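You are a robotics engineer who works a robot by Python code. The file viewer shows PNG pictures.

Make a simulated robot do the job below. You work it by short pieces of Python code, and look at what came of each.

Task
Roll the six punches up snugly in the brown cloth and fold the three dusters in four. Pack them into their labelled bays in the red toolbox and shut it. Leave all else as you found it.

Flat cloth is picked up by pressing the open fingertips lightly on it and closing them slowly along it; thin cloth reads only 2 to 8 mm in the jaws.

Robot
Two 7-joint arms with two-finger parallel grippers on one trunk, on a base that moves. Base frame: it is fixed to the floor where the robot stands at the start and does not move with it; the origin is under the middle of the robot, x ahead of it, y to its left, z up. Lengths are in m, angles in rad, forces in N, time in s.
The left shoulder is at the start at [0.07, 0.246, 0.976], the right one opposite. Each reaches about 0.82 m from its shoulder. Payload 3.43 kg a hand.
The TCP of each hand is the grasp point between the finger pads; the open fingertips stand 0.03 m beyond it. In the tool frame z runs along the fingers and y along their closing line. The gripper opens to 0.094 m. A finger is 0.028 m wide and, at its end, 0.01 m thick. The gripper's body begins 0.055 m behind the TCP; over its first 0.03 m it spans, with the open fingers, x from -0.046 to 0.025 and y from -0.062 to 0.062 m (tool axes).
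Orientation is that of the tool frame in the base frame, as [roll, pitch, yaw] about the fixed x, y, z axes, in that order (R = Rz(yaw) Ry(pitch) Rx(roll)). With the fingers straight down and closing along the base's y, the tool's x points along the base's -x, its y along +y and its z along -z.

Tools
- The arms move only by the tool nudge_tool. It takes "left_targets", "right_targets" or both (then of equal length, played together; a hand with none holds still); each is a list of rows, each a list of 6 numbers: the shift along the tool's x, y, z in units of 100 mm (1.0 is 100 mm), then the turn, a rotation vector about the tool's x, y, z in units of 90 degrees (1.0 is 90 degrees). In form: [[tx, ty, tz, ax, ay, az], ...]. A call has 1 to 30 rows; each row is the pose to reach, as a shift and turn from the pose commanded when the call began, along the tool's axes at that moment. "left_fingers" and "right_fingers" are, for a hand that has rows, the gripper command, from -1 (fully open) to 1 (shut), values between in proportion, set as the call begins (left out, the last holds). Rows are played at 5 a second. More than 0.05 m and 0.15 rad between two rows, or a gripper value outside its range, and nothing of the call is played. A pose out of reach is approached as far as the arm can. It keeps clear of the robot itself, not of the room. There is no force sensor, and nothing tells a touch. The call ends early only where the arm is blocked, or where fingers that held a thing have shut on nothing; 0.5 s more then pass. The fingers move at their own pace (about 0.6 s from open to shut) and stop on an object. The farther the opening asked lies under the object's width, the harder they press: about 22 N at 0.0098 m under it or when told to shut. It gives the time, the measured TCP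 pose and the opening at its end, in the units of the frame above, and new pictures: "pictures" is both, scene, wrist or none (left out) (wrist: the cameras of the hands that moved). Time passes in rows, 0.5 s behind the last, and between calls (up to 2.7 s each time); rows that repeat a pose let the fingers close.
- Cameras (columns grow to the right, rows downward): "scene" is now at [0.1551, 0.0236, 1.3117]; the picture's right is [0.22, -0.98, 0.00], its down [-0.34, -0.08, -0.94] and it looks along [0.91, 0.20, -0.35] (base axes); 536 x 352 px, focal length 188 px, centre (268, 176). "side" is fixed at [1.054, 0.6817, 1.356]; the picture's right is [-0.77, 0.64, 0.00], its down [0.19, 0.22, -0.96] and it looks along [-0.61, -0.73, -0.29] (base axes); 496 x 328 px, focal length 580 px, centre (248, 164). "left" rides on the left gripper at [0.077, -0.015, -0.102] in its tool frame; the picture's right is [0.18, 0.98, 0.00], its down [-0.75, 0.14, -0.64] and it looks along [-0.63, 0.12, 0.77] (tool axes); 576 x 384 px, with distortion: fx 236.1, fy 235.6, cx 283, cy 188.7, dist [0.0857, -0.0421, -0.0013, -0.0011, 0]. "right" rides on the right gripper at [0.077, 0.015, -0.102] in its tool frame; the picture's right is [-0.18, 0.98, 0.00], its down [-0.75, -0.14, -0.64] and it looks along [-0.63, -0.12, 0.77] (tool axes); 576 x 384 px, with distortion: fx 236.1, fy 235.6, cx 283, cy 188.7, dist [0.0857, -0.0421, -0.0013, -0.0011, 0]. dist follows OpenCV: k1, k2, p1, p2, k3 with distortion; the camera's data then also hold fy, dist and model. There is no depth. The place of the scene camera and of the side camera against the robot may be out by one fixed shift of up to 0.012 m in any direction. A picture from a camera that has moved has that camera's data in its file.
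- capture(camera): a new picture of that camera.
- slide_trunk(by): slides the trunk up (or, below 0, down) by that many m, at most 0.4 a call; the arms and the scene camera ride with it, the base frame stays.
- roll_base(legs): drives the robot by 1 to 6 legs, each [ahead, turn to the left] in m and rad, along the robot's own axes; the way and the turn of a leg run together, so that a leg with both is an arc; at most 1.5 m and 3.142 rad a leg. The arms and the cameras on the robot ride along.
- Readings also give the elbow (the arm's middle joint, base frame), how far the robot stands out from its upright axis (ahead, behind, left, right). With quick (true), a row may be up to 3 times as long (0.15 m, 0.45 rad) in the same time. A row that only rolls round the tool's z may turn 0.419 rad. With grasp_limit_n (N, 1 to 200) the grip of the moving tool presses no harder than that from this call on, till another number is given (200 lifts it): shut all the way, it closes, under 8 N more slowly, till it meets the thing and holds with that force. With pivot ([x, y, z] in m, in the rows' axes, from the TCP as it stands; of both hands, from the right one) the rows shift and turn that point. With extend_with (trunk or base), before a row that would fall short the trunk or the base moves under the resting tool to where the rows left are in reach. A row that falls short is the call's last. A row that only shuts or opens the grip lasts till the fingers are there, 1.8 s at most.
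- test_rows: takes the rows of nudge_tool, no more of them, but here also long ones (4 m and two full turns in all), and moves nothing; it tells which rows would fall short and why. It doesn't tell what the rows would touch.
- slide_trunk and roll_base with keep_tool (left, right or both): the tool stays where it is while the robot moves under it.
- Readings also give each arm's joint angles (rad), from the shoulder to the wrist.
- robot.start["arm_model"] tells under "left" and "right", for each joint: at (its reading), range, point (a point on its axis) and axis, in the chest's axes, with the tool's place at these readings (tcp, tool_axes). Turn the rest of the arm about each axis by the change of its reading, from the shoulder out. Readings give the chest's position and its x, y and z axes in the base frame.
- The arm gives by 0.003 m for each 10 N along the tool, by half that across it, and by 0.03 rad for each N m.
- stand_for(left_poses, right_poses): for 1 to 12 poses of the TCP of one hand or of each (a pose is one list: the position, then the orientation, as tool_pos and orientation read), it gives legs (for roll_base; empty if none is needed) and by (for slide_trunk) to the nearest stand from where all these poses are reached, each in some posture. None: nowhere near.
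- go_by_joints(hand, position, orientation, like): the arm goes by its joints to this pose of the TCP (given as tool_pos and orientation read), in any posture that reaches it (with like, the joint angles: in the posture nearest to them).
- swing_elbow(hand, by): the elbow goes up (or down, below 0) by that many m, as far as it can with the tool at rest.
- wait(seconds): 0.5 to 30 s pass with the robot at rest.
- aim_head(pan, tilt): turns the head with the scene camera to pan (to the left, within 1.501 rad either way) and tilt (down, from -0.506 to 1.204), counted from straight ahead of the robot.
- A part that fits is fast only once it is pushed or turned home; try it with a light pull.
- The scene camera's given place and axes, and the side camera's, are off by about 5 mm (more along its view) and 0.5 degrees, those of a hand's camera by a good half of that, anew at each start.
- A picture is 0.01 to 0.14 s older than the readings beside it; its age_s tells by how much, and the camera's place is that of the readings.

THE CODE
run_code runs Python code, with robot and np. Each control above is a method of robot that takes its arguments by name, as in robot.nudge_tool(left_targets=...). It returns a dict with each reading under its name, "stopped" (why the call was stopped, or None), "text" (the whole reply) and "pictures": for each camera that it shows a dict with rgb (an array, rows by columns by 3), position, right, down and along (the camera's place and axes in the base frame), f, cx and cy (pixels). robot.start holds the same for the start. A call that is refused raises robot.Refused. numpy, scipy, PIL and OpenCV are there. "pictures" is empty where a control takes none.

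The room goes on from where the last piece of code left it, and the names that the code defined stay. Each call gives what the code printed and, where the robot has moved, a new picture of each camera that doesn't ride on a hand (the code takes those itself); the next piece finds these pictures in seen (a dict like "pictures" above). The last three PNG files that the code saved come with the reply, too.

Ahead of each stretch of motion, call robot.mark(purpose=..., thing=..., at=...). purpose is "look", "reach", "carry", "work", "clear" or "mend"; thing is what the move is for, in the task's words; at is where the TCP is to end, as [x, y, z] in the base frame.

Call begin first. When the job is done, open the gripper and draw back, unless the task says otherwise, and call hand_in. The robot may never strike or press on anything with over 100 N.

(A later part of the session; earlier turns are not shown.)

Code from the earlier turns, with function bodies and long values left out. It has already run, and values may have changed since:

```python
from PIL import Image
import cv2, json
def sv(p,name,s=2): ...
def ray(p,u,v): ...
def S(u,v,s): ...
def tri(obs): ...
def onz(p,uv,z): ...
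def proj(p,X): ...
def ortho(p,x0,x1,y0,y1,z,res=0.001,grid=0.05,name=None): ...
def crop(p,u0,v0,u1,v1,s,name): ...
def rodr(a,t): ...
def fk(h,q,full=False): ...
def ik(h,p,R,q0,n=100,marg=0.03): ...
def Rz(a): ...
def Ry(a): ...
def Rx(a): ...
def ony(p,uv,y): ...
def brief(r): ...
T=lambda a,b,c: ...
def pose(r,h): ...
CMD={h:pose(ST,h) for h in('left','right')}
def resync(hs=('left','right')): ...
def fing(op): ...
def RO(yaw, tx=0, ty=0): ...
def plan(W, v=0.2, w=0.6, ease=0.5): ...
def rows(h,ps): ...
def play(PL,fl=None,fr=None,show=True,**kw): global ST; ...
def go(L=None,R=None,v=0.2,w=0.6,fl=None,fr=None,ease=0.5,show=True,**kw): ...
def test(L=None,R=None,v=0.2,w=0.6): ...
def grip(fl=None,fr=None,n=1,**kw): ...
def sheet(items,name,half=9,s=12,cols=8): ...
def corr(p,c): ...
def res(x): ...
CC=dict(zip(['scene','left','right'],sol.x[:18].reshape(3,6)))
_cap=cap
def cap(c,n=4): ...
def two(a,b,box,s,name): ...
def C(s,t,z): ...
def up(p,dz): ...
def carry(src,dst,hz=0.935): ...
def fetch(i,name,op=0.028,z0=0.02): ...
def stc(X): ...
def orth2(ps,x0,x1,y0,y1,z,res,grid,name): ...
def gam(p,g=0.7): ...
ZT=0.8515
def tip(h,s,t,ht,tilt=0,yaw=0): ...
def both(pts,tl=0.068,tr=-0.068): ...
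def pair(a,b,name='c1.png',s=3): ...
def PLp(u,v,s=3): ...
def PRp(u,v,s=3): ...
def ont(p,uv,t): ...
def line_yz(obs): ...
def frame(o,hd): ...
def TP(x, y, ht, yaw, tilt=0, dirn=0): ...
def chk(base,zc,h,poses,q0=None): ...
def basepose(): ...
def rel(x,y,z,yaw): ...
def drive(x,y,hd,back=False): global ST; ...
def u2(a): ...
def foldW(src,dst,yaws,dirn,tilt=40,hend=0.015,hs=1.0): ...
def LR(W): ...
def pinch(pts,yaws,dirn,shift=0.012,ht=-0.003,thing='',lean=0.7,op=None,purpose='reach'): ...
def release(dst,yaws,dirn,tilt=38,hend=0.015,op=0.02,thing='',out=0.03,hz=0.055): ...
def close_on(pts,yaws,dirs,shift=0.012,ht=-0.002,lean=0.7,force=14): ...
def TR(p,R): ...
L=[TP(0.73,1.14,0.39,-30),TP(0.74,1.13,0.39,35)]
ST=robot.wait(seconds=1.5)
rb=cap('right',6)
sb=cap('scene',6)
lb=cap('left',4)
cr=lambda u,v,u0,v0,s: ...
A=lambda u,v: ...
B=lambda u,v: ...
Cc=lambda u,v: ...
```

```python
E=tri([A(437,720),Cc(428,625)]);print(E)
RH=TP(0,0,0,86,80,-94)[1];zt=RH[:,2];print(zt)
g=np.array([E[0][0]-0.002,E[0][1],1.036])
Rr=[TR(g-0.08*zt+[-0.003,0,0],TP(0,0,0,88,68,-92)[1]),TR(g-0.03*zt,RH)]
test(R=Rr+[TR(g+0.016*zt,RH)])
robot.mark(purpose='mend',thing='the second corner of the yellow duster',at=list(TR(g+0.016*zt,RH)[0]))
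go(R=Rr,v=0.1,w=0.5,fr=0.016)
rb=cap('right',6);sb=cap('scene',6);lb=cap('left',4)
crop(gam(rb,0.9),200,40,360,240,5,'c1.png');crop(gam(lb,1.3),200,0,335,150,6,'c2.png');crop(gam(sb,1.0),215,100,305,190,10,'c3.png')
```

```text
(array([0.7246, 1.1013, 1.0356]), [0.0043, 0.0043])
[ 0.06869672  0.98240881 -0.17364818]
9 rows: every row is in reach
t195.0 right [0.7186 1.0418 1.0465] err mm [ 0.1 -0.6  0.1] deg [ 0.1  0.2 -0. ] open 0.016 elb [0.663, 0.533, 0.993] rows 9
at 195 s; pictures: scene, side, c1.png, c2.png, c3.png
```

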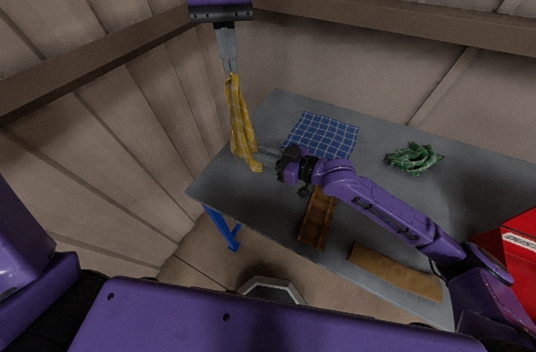

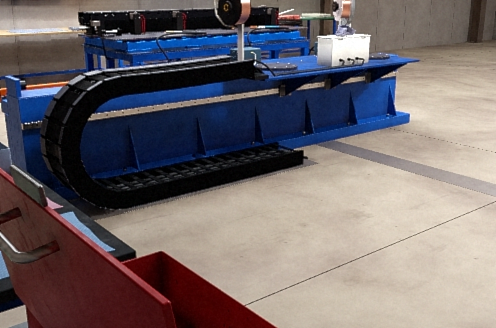

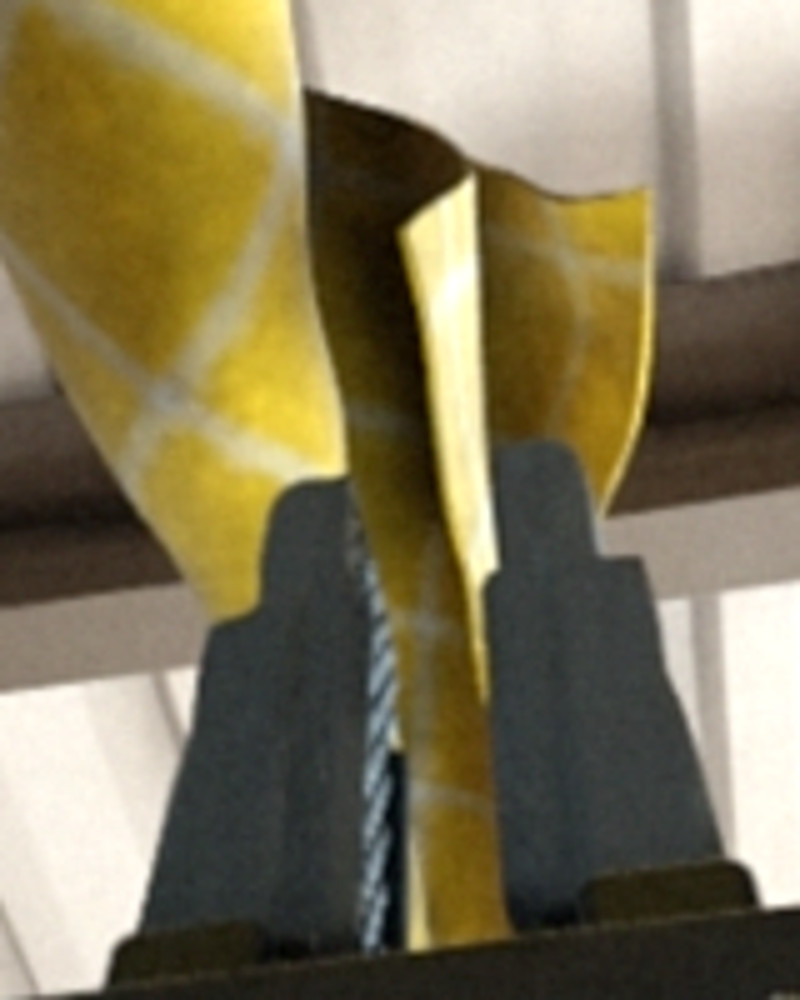

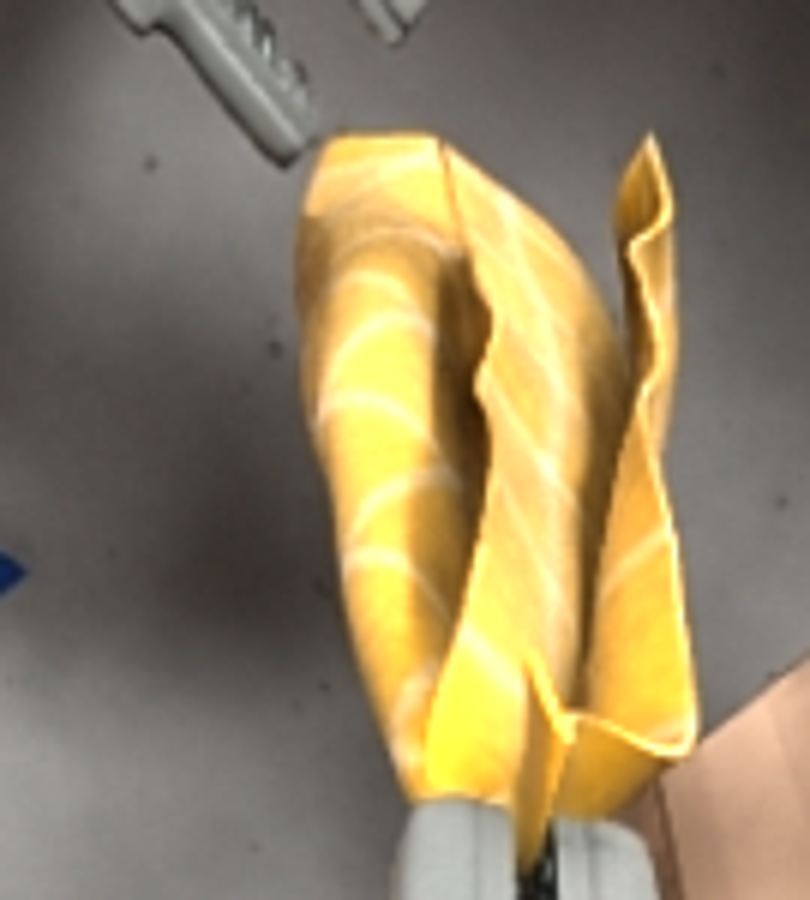

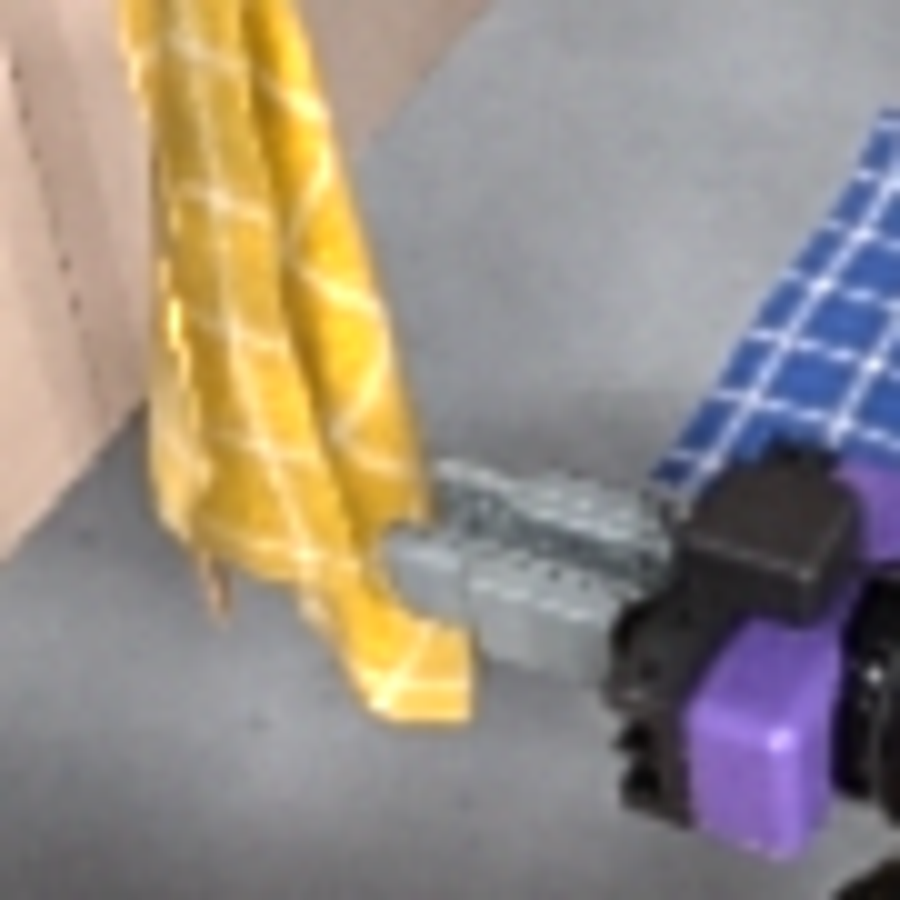

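```python
A2=lambda u,v:(rb,cr(u,v,200,40,5));B2=lambda u,v:(lb,cr(u,v,200,0,6))
print('corner',tri([A2(400,232),B2(442,150)]))
for a in [(415,320),(430,430),(445,540),(468,620)]:
    best=min((max(tri([A2(*a),B2(*b)])[1]),b) for b in [tuple(np.array([442,150])+(np.array([492,315])-[442,150])*f) for f in np.linspace(0,1,30)])
    print(a,tri([A2(*a),B2(*best[1])]))
p0,R0=CMD['right']
X=tri([A2(400,232),B2(442,150)])[0];print('corner in tool',(R0.T@(X-p0)).round(4))
for a in [(310,290),(340,400),(350,480)]:
    o,d=ray(*[A2(*a)[0]],*A2(*a)[1]);print('bulge',[(o+d*(y-o[1])/d[1]).round(4) for y in (1.09,1.10)])
```

```text
corner (array([0.7207, 1.0923, 1.0056]), [0.001, 0.001])
(415, 320) (array([0.7202, 1.0917, 1.0162]), [0.0005, 0.0005])
(430, 430) (array([0.7206, 1.0933, 1.0311]), [0.0, 0.0])
(445, 540) (array([0.7223, 1.0996, 1.0497]), [0.0, 0.0])
(468, 620) (array([0.7208, 1.0985, 1.0629]), [0.0, 0.0])
corner in tool [0.0315 0.0013 0.0563]
bulge [array([0.7323, 1.09  , 1.01  ]), array([0.7345, 1.1   , 1.0114])]
bulge [array([0.7316, 1.09  , 1.0242]), array([0.7337, 1.1   , 1.0266])]
bulge [array([0.7326, 1.09  , 1.0353]), array([0.7348, 1.1   , 1.0384])]
at 195 s; pictures: none, as the robot has not moved
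```

```python
RH=TP(0,0,0,89,80,-91)[1];zt=RH[:,2]
g=np.array([0.716,1.094,1.037])
go(R=[TR(g-0.01*zt,RH),TR(g+0.02*zt,RH)],v=0.05)
ra=cap('right',2);la=cap('left',2)
grip(fr=0,grasp_limit_n=12)
rb=cap('right',4);lb=cap('left',4)
two(gam(ra,0.9),gam(rb,0.9),(200,40,360,240),4,'c1.png');two(gam(la,1.3),gam(lb,1.3),(200,0,335,150),5,'c2.png')
```

```text
t196.7 right [0.7158 1.0838 1.0388] err mm [-0.  -0.4  0.1] deg [-0.   0.3  0.1] open 0.016 elb [0.677, 0.572, 0.993] rows 7
t197.7 right [0.7162 1.0839 1.0383] err mm [ 0.4 -0.3 -0.4] deg [-0.   0.3  0.1] open 0.0019 elb [0.677, 0.572, 0.993] rows 1
at 198 s; pictures: scene, side, c1.png, c2.png
```

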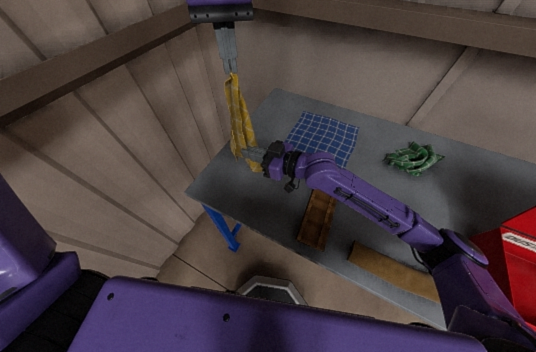

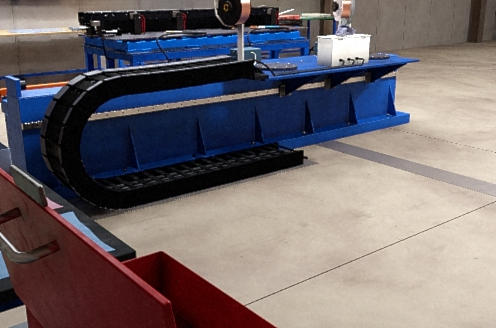

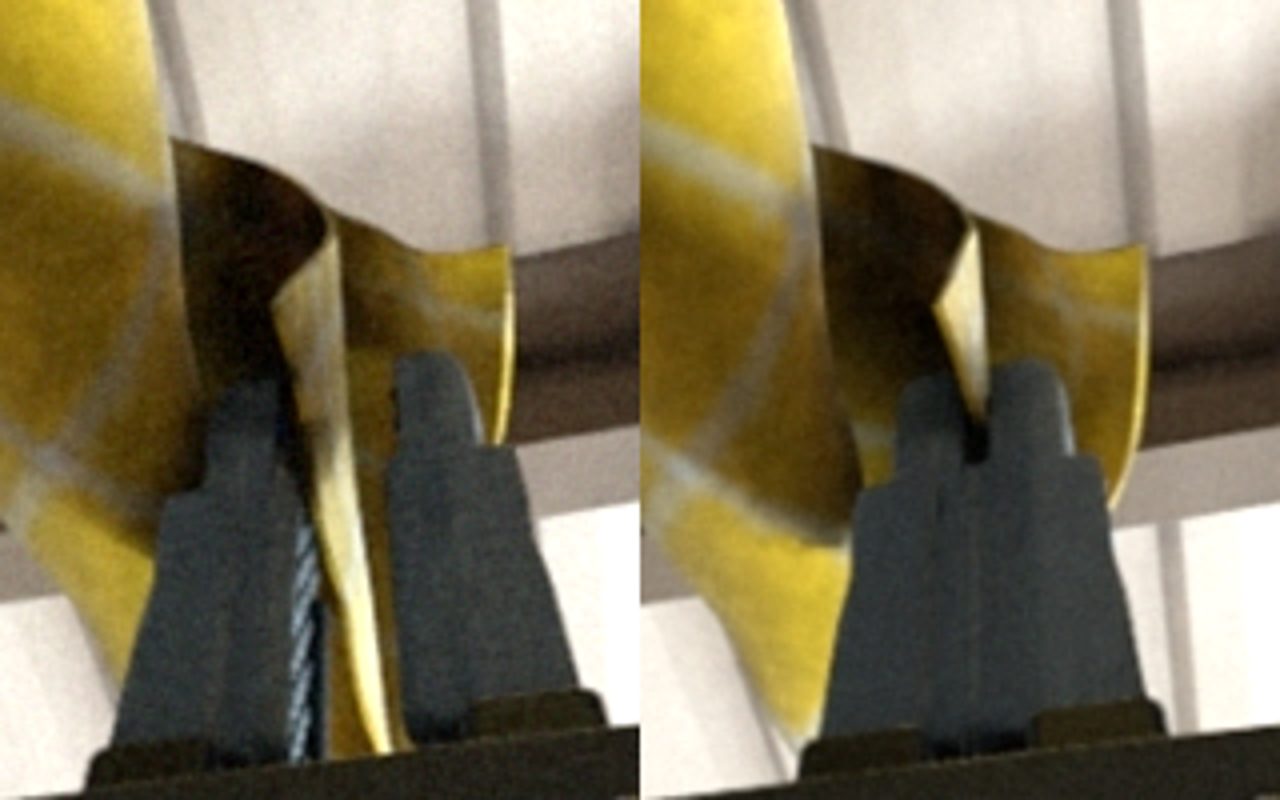

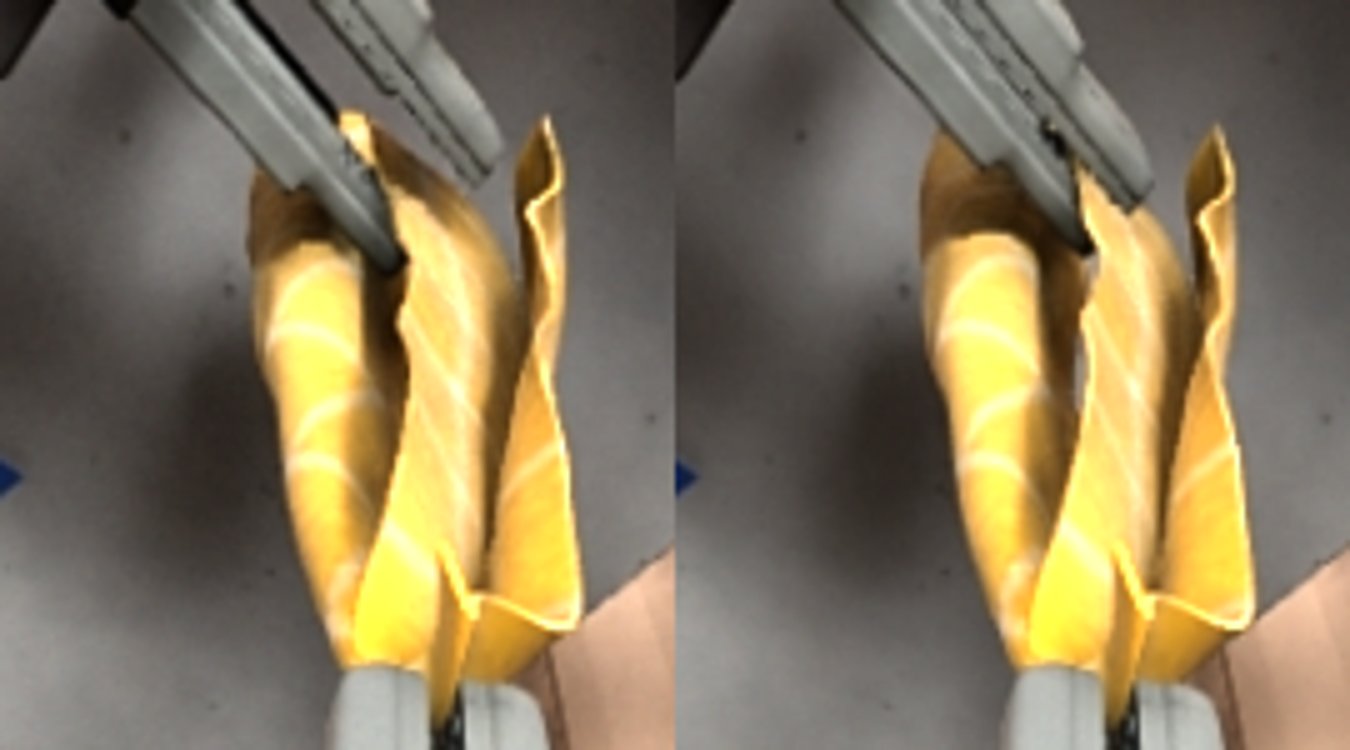

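```python
import inspect
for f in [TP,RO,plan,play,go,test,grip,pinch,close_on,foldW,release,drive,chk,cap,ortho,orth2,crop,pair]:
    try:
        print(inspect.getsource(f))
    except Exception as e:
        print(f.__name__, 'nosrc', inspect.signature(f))
brief(ST)
ps=cap('scene',2); pd=cap('side',2)
crop(ps,100,60,436,352,3,'a.png'); crop(pd,0,0,496,328,2,'b.png')
```

```text
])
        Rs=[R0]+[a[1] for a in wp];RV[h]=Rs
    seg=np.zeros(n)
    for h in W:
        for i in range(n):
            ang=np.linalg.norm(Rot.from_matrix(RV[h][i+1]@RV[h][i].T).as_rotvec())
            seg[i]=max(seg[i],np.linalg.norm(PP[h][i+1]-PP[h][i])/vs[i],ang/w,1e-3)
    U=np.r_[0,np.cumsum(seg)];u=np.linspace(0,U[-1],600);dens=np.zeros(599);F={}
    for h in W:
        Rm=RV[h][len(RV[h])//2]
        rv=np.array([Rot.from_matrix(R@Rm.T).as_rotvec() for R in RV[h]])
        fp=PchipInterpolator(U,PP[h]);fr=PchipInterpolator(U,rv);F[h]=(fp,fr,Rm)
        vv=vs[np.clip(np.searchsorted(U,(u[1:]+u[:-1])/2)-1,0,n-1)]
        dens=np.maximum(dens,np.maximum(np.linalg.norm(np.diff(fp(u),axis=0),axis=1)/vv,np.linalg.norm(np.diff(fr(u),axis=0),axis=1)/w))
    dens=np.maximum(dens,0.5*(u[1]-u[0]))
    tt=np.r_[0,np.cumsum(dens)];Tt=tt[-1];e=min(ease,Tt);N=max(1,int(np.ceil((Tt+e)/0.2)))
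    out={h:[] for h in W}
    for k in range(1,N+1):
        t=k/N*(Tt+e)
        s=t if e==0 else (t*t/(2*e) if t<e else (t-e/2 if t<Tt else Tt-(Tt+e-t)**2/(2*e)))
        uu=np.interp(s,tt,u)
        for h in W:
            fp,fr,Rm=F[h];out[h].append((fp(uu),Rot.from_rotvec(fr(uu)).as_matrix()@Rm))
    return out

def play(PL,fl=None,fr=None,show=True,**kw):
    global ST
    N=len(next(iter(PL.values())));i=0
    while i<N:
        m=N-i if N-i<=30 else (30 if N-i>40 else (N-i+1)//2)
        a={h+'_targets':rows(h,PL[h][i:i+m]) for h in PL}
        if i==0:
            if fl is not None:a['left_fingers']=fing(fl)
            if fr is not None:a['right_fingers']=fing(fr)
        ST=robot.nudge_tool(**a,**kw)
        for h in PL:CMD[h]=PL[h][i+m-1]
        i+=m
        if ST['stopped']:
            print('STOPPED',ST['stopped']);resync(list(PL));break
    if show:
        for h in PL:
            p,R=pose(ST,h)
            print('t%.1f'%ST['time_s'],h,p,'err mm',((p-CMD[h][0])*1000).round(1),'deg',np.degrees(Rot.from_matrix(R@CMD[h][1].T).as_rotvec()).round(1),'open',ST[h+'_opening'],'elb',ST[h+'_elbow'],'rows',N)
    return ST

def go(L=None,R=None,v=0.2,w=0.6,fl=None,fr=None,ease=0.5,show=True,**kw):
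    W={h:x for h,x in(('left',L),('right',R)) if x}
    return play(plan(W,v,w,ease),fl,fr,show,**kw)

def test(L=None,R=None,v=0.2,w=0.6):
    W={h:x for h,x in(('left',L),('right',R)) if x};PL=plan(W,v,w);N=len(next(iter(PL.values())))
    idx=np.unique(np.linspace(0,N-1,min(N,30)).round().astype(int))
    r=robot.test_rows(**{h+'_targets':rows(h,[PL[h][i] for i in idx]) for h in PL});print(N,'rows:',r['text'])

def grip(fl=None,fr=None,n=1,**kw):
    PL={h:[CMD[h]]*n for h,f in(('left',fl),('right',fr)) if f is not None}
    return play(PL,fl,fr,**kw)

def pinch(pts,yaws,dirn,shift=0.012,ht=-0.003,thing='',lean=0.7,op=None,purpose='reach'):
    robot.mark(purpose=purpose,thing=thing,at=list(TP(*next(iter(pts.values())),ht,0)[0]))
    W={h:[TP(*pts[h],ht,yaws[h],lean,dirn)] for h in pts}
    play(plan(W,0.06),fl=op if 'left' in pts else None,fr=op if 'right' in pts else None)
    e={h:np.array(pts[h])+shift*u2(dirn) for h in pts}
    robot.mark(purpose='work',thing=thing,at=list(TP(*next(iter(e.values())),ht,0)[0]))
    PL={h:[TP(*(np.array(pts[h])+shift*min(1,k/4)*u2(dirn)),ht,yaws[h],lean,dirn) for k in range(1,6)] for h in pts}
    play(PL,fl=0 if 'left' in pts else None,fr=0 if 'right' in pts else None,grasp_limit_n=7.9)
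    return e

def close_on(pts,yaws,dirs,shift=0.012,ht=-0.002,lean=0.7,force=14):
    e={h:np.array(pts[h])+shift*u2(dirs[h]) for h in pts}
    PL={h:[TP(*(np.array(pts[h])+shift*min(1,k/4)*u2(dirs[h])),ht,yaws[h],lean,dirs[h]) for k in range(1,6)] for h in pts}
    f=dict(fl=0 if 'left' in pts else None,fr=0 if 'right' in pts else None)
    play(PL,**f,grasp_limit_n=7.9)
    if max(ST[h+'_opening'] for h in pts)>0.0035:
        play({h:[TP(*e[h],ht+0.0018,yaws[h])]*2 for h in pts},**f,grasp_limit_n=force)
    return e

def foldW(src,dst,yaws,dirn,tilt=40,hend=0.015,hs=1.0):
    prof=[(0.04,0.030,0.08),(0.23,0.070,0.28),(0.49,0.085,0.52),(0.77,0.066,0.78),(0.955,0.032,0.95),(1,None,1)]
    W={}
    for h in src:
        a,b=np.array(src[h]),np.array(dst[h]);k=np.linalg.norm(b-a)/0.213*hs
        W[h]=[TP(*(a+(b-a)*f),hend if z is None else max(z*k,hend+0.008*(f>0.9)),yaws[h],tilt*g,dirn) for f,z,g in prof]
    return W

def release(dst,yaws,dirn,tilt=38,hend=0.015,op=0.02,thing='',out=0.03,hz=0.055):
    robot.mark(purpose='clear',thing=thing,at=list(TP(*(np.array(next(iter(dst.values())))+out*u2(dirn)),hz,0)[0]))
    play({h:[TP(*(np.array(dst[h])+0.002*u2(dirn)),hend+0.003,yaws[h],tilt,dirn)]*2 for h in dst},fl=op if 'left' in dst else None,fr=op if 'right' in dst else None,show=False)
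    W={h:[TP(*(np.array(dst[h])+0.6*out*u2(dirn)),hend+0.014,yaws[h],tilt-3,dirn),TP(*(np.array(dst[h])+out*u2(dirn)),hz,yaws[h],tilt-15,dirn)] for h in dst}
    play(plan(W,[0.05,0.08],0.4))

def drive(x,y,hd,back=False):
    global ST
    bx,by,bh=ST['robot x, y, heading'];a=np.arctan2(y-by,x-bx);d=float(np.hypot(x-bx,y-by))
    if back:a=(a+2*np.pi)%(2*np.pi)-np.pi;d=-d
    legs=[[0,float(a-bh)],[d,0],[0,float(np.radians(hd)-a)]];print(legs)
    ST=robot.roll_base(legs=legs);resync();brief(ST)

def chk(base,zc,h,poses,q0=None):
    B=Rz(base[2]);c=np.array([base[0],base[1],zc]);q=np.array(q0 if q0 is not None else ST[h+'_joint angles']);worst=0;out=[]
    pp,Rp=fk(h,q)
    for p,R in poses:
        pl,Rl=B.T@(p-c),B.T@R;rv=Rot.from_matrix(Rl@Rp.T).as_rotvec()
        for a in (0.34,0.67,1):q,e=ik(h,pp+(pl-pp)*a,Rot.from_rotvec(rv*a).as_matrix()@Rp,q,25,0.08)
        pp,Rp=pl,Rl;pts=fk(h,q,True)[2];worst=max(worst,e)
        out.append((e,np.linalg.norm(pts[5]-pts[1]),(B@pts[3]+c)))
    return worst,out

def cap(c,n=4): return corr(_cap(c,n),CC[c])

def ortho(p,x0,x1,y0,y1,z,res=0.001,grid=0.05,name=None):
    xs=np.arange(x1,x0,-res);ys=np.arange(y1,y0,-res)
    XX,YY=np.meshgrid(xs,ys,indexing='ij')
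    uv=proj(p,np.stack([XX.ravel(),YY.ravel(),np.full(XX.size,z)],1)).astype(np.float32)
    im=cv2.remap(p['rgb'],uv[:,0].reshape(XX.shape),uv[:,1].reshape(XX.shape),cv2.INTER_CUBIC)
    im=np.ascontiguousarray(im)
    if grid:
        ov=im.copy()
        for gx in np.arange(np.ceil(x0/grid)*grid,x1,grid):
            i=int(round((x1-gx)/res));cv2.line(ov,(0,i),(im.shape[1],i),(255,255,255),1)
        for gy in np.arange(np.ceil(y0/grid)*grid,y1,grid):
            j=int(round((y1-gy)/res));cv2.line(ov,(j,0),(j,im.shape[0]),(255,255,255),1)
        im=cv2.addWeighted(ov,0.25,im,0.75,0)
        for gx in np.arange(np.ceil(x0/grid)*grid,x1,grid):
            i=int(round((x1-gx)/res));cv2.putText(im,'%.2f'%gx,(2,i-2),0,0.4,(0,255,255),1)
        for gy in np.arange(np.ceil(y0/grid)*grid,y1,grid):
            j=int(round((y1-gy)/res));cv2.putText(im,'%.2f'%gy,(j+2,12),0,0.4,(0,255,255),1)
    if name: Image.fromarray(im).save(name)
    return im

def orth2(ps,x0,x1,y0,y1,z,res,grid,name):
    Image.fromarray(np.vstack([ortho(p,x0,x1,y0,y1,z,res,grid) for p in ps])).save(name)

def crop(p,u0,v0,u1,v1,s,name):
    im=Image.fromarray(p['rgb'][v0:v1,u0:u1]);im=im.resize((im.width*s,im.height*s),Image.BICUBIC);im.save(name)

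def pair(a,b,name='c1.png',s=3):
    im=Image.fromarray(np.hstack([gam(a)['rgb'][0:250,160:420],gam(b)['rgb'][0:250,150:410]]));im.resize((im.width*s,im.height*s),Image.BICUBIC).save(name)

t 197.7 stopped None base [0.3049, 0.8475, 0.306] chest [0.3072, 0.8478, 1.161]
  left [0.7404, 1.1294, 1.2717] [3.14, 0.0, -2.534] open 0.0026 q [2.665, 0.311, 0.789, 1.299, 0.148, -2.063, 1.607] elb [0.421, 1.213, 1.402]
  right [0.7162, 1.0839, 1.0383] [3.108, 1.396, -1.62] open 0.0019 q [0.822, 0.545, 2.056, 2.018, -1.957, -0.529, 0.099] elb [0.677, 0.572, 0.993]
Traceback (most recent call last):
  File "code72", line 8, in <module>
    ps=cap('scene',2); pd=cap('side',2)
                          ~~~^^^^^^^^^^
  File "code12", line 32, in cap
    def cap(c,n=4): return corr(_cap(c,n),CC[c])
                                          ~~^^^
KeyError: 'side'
at 198 s; pictures: none, as the robot has not moved
```

```python
print(CC.keys())
ps=cap('scene',2); pd=_cap('side',2); pr=cap('right',2); pl=cap('left',2)
crop(ps,100,60,436,352,3,'a.png'); crop(pd,0,0,496,328,2,'b.png')
Image.fromarray(np.hstack([gam(pl)['rgb'],gam(pr)['rgb']])).save('c.png')
```

```text
dict_keys(['scene', 'left', 'right'])
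at 198 s; pictures: a.png, b.png, c.png
```

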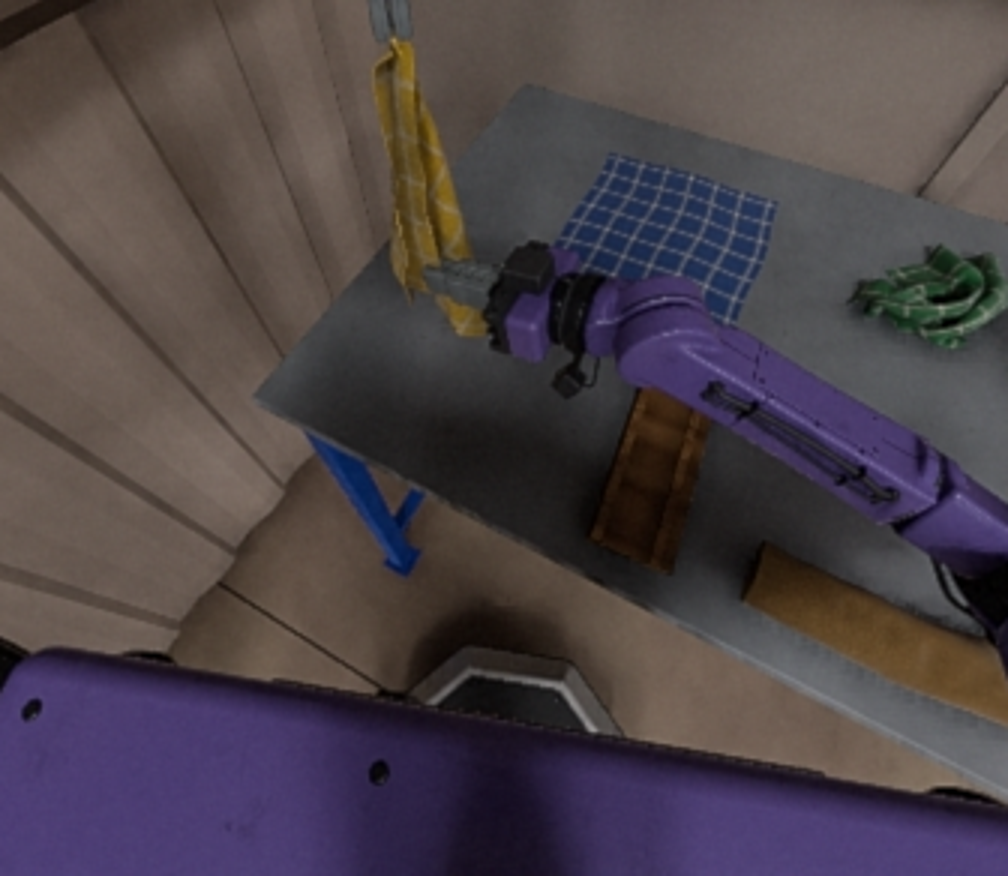

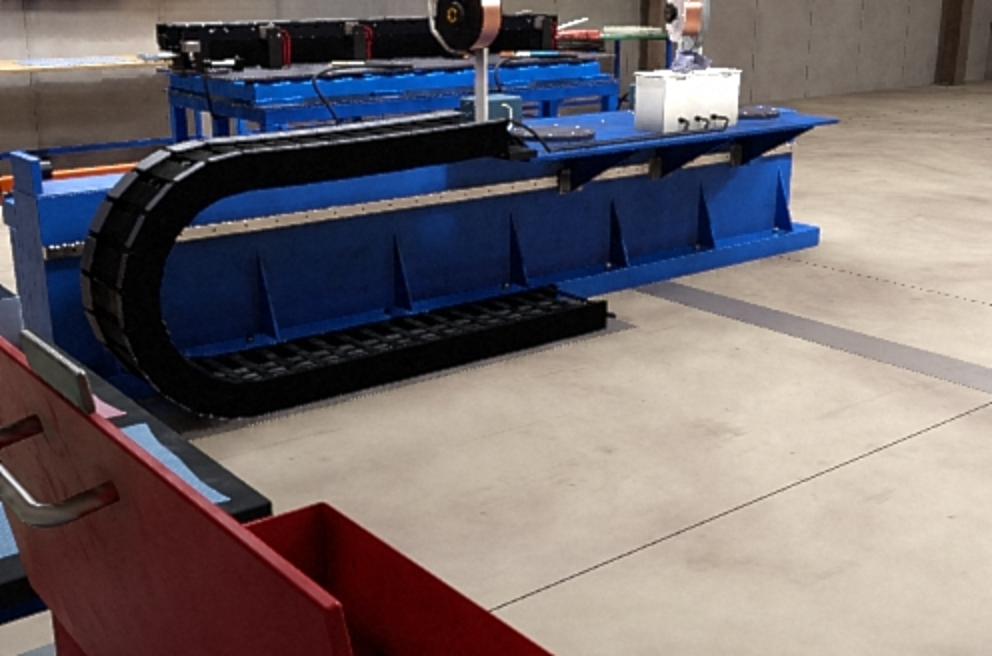

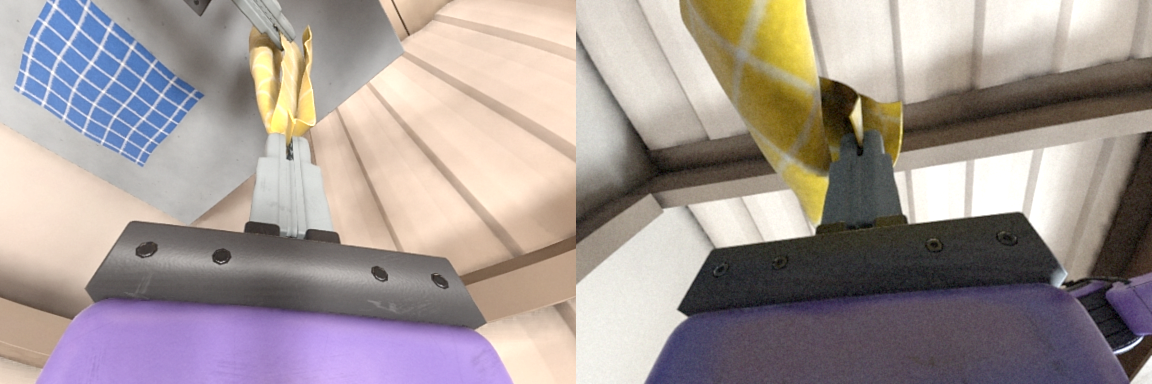

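```python
cY=np.array([0.75,1.10]);aY=-25;dY=u2(aY);nY=u2(aY+90)
def tipof(h):
    p,R=CMD[h];return p+0.03*R[:,2]
tl,tr=tipof('left'),tipof('right');print(tl,tr,np.linalg.norm(tl-tr))
m0=(tl+tr)/2;v0=(tl-tr);m1=np.r_[cY+0.095*dY,ZT+0.285];v1=np.r_[nY*0.19,0]
WL=[];WR=[]
for f in (0.25,0.5,0.75,1.0):
    m=m0+(m1-m0)*f
    a=f*np.pi/2;v=v0/np.linalg.norm(v0)*np.cos(a)+v1/0.19*np.sin(a);v=v/np.linalg.norm(v)*(0.19 if f>0.3 else 0.197)
    l=m+v/2;r=m-v/2
    WL.append(TP(l[0],l[1],l[2]-ZT,35+(aY-90-35)*f))
    WR.append(TP(r[0],r[1],r[2]-ZT,89+(aY+90-89)*f,80*(1-f),-91+aY*f))
for a,b in zip(WL,WR):print(a[0],b[0])
test(L=WL,R=WR,w=0.7)
print(robot.start['arm_model']['left'].keys() if isinstance(robot.start['arm_model']['left'],dict) else type(robot.start['arm_model']['left']))
print(robot.start['arm_model']['right'])
```

```text
[0.74   1.13   1.2415] [0.71634375 1.11369316 1.03352704] 0.2099482915897228
[0.78030927 1.14595899 1.25386498] [0.72671941 1.04096347 1.0656553 ]
[0.81614334 1.15336199 1.22993995] [0.7436261  1.00958503 1.0970549 ]
[0.84868837 1.15448353 1.20135161] [0.7660792  0.98655962 1.13034593]
[0.87624797 1.1459505  1.1665    ] [0.7959505  0.97375203 1.1665    ]
22 rows: every row is in reach
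dict_keys(['at', 'range', 'point', 'axis', 'slides', 'tcp', 'tool_axes'])
{'at': [2.96078, 0.27297, 0.97145, 1.18735, 0.9142, -2.82272, 2.05774], 'range': [[-1.15192, 2.96706], [-0.40143, 2.56563], [-2.56563, 2.56563], [0.03491, 2.51327], [-2.86234, 2.86234], [-2.86234, 2.86234], [-3.00197, 3.00197]], 'point': [[0.0699, -0.1772, 0.0001], [0.0699, -0.2464, 0.0001], [0.0849, -0.2698, 0.0823], [0.1377, -0.3009, 0.2778], [0.2018, -0.249, 0.3522], [0.342, -0.1043, 0.4576], [0.3422, -0.1043, 0.4026]], 'axis': [[0.0, -1.0, -0.0001], [0.9837, 0.0, -0.1797], [0.1731, -0.2697, 0.9473], [-0.7849, 0.5432, 0.2981], [0.6165, 0.6364, 0.4635], [0.7658, 0.4068, -0.498], [0.0029, -0.0002, -1.0]], 'slides': [False, False, False, False, False, False, False], 'tcp': [0.3426, -0.1043, 0.2676], 'tool_axes': [[-1.0, -0.0022, -0.0029], [-0.0022, 1.0, -0.0002], [0.0029, -0.0002, -1.0]]}
at 198 s; pictures: scene, side
```

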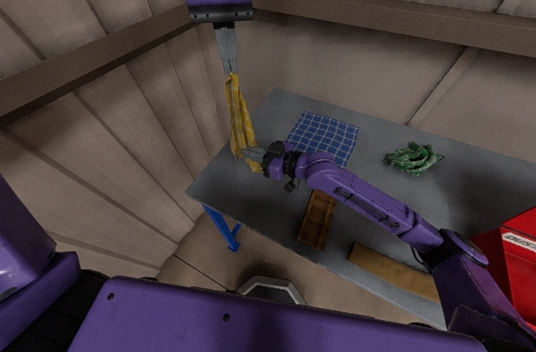

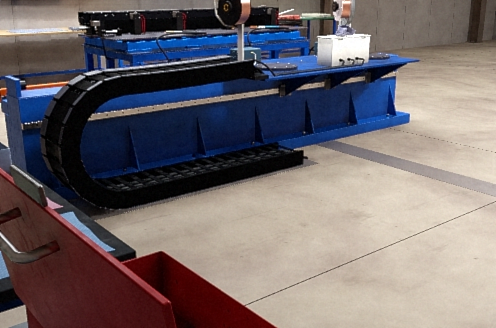

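```python
robot.mark(purpose='mend',thing='yellow duster',at=list(WL[-1][0]))
go(L=WL,R=WR,w=0.7)
brief(ST)
ps=cap('scene',3);pr=cap('right',2); pl=cap('left',2)
crop(gam(ps),170,60,370,240,5,'a.png')
Image.fromarray(np.hstack([gam(pl)['rgb'],gam(pr)['rgb']])).save('c.png')
```

```text
t202.7 left [0.8763 1.1454 1.1666] err mm [ 0.1 -0.6  0.1] deg [ 0.2 -0.   0.1] open 0.0026 elb [0.558, 1.194, 1.261] rows 22
t202.7 right [0.7955 0.9738 1.1662] err mm [-0.5  0.  -0.3] deg [ 0.1 -0.2  0.1] open 0.0019 elb [0.719, 0.659, 1.263] rows 22
t 202.7 stopped None base [0.3048, 0.8475, 0.306] chest [0.3072, 0.848, 1.1608]
  left [0.8763, 1.1454, 1.1666] [-3.14, -0.004, 1.136] open 0.0026 q [1.929, 0.131, 1.51, 0.658, -0.48, -2.334, -0.899] elb [0.558, 1.194, 1.261]
  right [0.7955, 0.9738, 1.1662] [-3.14, 0.003, -2.005] open 0.0019 q [1.925, 0.297, 1.665, 1.36, -0.431, -2.304, 1.127] elb [0.719, 0.659, 1.263]
at 203 s; pictures: scene, side, a.png, c.png
```

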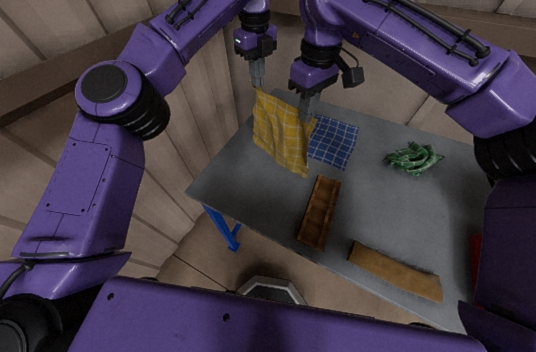

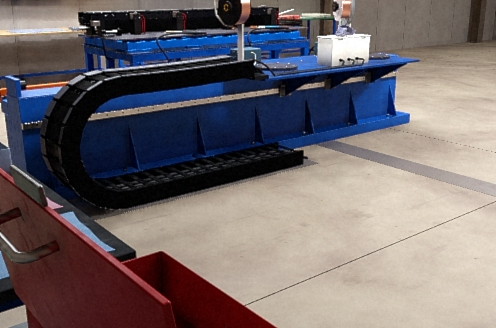

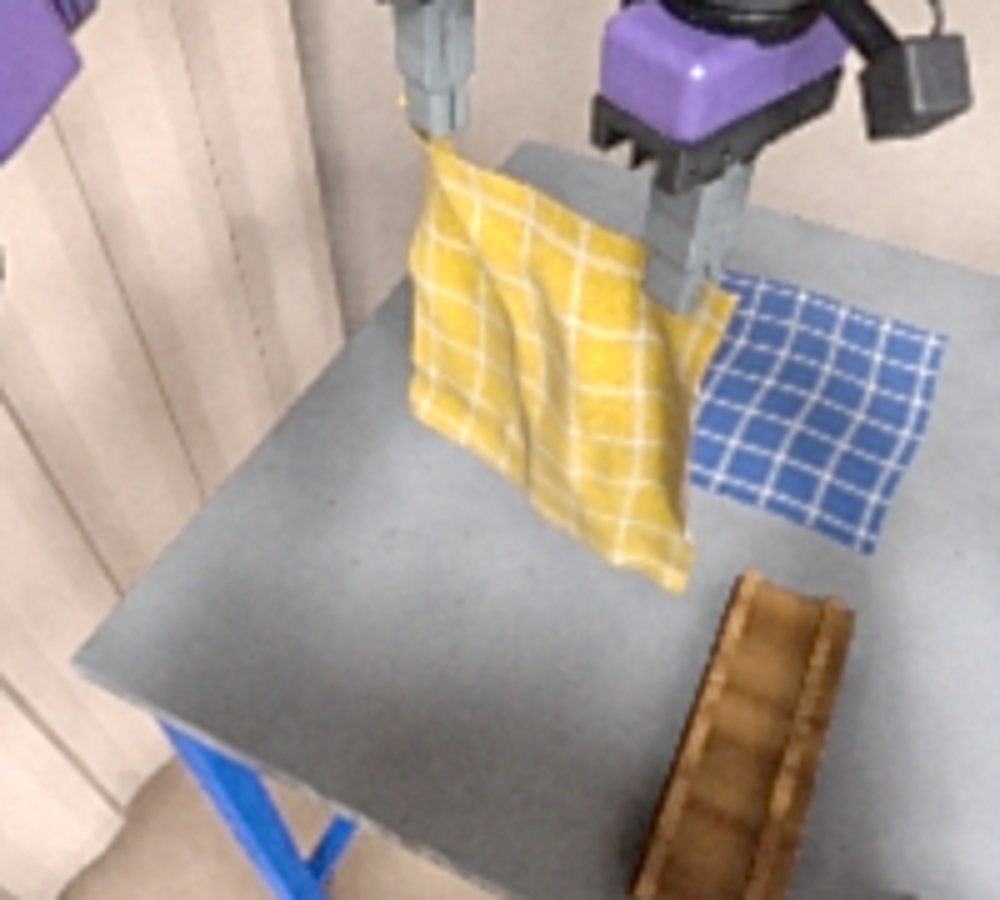

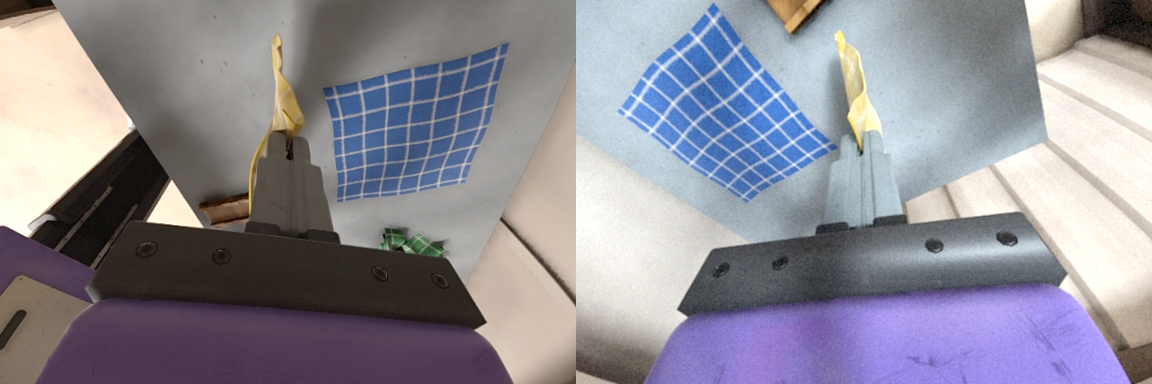

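```python
def vplane(p,c,n,s0,s1,h0,h1,res=0.0005,grid=0.05,name=None):
    ss=np.arange(s1,s0,-res);hs=np.arange(h1,h0,-res);HH,SS=np.meshgrid(hs,ss,indexing='ij')
    P=np.stack([c[0]+SS.ravel()*n[0],c[1]+SS.ravel()*n[1],ZT+HH.ravel()],1)
    uv=proj(p,P).astype(np.float32)
    im=np.ascontiguousarray(cv2.remap(p['rgb'],uv[:,0].reshape(HH.shape),uv[:,1].reshape(HH.shape),cv2.INTER_CUBIC))
    ov=im.copy()
    for g in np.arange(np.ceil(h0/grid)*grid,h1,grid):
        i=int(round((h1-g)/res));cv2.line(ov,(0,i),(im.shape[1],i),(255,0,0),1);cv2.putText(im,'%.2f'%g,(2,i-2),0,0.45,(0,0,255),1)
    for g in np.arange(np.ceil(s0/grid)*grid,s1,grid):
        j=int(round((s1-g)/res));cv2.line(ov,(j,0),(j,im.shape[0]),(255,0,0),1);cv2.putText(im,'%.2f'%g,(j+2,12),0,0.45,(0,0,255),1)
    im=cv2.addWeighted(ov,0.3,im,0.7,0)
    if name:Image.fromarray(im).save(name)
    return im
ps=cap('scene',8)
vplane(gam(ps),cY+0.095*dY,nY,-0.2,0.2,-0.02,0.36,name='a.png')
pair(pl,pr,'c.png')
```

```text
at 204 s; pictures: a.png, c.png
```

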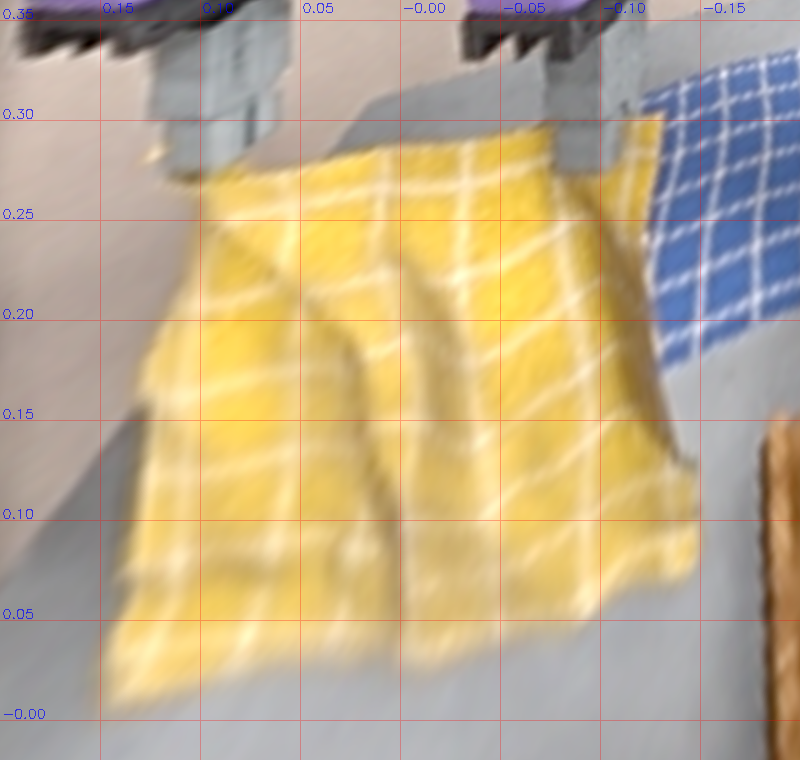

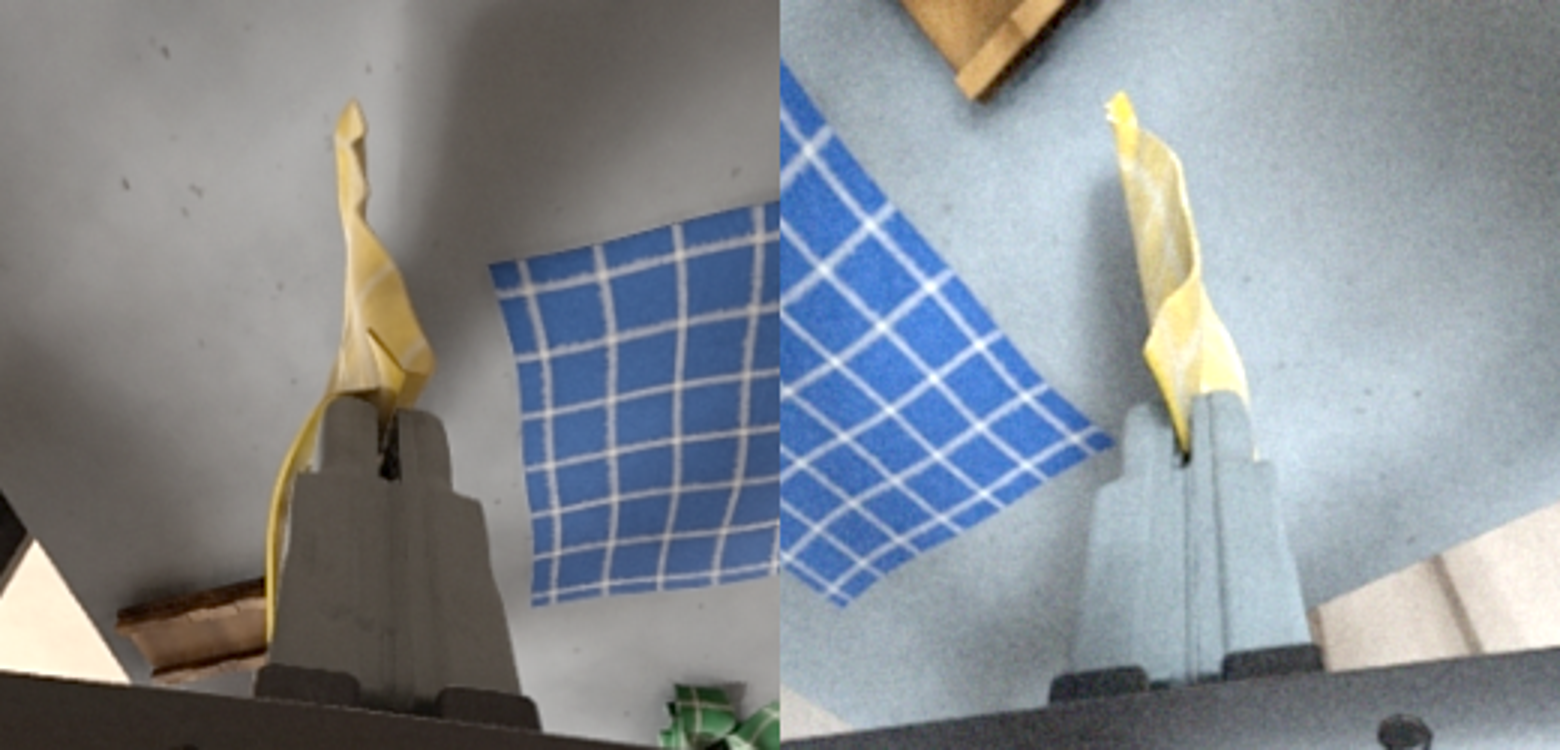

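```python
c0=cY+0.095*dY
def vp2px(p,c,n,s,h):return proj(p,np.array([[c[0]+s*n[0],c[1]+s*n[1],ZT+h]]))[0]
def loc(X,c=cY,d=dY,n=nY):
    X=np.array(X);return np.array([(X[:2]-c)@d,(X[:2]-c)@n,X[2]-ZT]).round(4)
X,e=tri([(ps,vp2px(ps,c0,nY,0.148,0.007)),(pl,(277.3,33.3))]);print(X,e,loc(X))
X,e=tri([(ps,vp2px(ps,c0,nY,-0.145,0.07)),(pr,(263.3,31.7))]);print(X,e,loc(X))
X,e=tri([(ps,vp2px(ps,c0,nY,-0.132,0.303)),(pr,(150+(1147-780)/3,350/3))]);print(X,e,loc(X))
```

```text
[0.8747 1.178  0.8883] [0.0006, 0.0006] [0.0801 0.1234 0.0368]
[0.8012 0.9321 0.8826] [0.0011, 0.0011] [ 0.1174 -0.1305  0.0311]
[0.7828 0.9425 1.1536] [0.0021, 0.0021] [ 0.0963 -0.1289  0.3021]
at 204 s; pictures: none, as the robot has not moved
```

```python
def HP(c,a,d,s,h,yaw,tilt=0,dirn=None):
    p=c+d*u2(a)+s*u2(a+90);return TP(p[0],p[1],h,yaw,tilt,a if dirn is None else dirn)
path=[(0.078,0.248,0),(0.022,0.205,0),(-0.05,0.16,0),(-0.125,0.11,0)]
WL=[HP(cY,aY,d,0.096,h,aY-90,t) for d,h,t in path];WR=[HP(cY,aY,d,-0.096,h,aY+90,t) for d,h,t in path]
test(L=WL,R=WR,v=0.12)
robot.mark(purpose='work',thing='yellow duster',at=list(WL[-1][0]))
go(L=WL,R=WR,v=0.12)
ps=cap('scene',6);pr=cap('right',2); pl=cap('left',2)
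def orthF(p,c,a,d0,d1,s0,s1,z=0.852,res=0.0005,grid=0.05,name=None):
    ds=np.arange(d1,d0,-res);ss=np.arange(s1,s0,-res);DD,SS=np.meshgrid(ds,ss,indexing='ij');d,n=u2(a),u2(a+90)
    P=np.stack([c[0]+DD.ravel()*d[0]+SS.ravel()*n[0],c[1]+DD.ravel()*d[1]+SS.ravel()*n[1],np.full(DD.size,z)],1)
    uv=proj(p,P).astype(np.float32);uv[(P-np.array(p['position']))@np.array(p['along'])<0.02]=-10
    im=np.ascontiguousarray(cv2.remap(p['rgb'],uv[:,0].reshape(DD.shape),uv[:,1].reshape(DD.shape),cv2.INTER_CUBIC));ov=im.copy()
    for g in np.arange(np.ceil(d0/grid)*grid,d1,grid):
        i=int(round((d1-g)/res));cv2.line(ov,(0,i),(im.shape[1],i),(255,0,0),1);cv2.putText(im,'%.2f'%g,(2,i-2),0,0.45,(0,255,255),1)
    for g in np.arange(np.ceil(s0/grid)*grid,s1,grid):
        j=int(round((s1-g)/res));cv2.line(ov,(j,0),(j,im.shape[0]),(255,0,0),1);cv2.putText(im,'%.2f'%g,(j+2,12),0,0.45,(0,255,255),1)
    im=cv2.addWeighted(ov,0.3,im,0.7,0)
    if name:Image.fromarray(im).save(name)
    return im
def views(pp,c,a,d0=-0.15,d1=0.15,s0=-0.2,s1=0.2,z=0.852,res=0.0007,name='a.png',hor=True):
    Image.fromarray((np.hstack if hor else np.vstack)([orthF(gam(p),c,a,d0,d1,s0,s1,z,res) for p in pp])).save(name)
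views([pl,ps,pr],cY,aY)
Image.fromarray(np.hstack([gam(pl)['rgb'],gam(pr)['rgb']])).save('c.png')
```

```text
15 rows: every row is in reach
t207.4 left [0.6773 1.2401 0.9914] err mm [ 0.   0.3 -0.1] deg [0.1 0.  0.2] open 0.0026 elb [0.375, 1.385, 1.176] rows 15
t207.4 right [0.5959 1.0658 0.9914] err mm [-0.2 -0.  -0.1] deg [-0.   0.2  0.1] open 0.0019 elb [0.713, 0.751, 1.185] rows 15
at 207 s; pictures: scene, side, a.png, c.png
```

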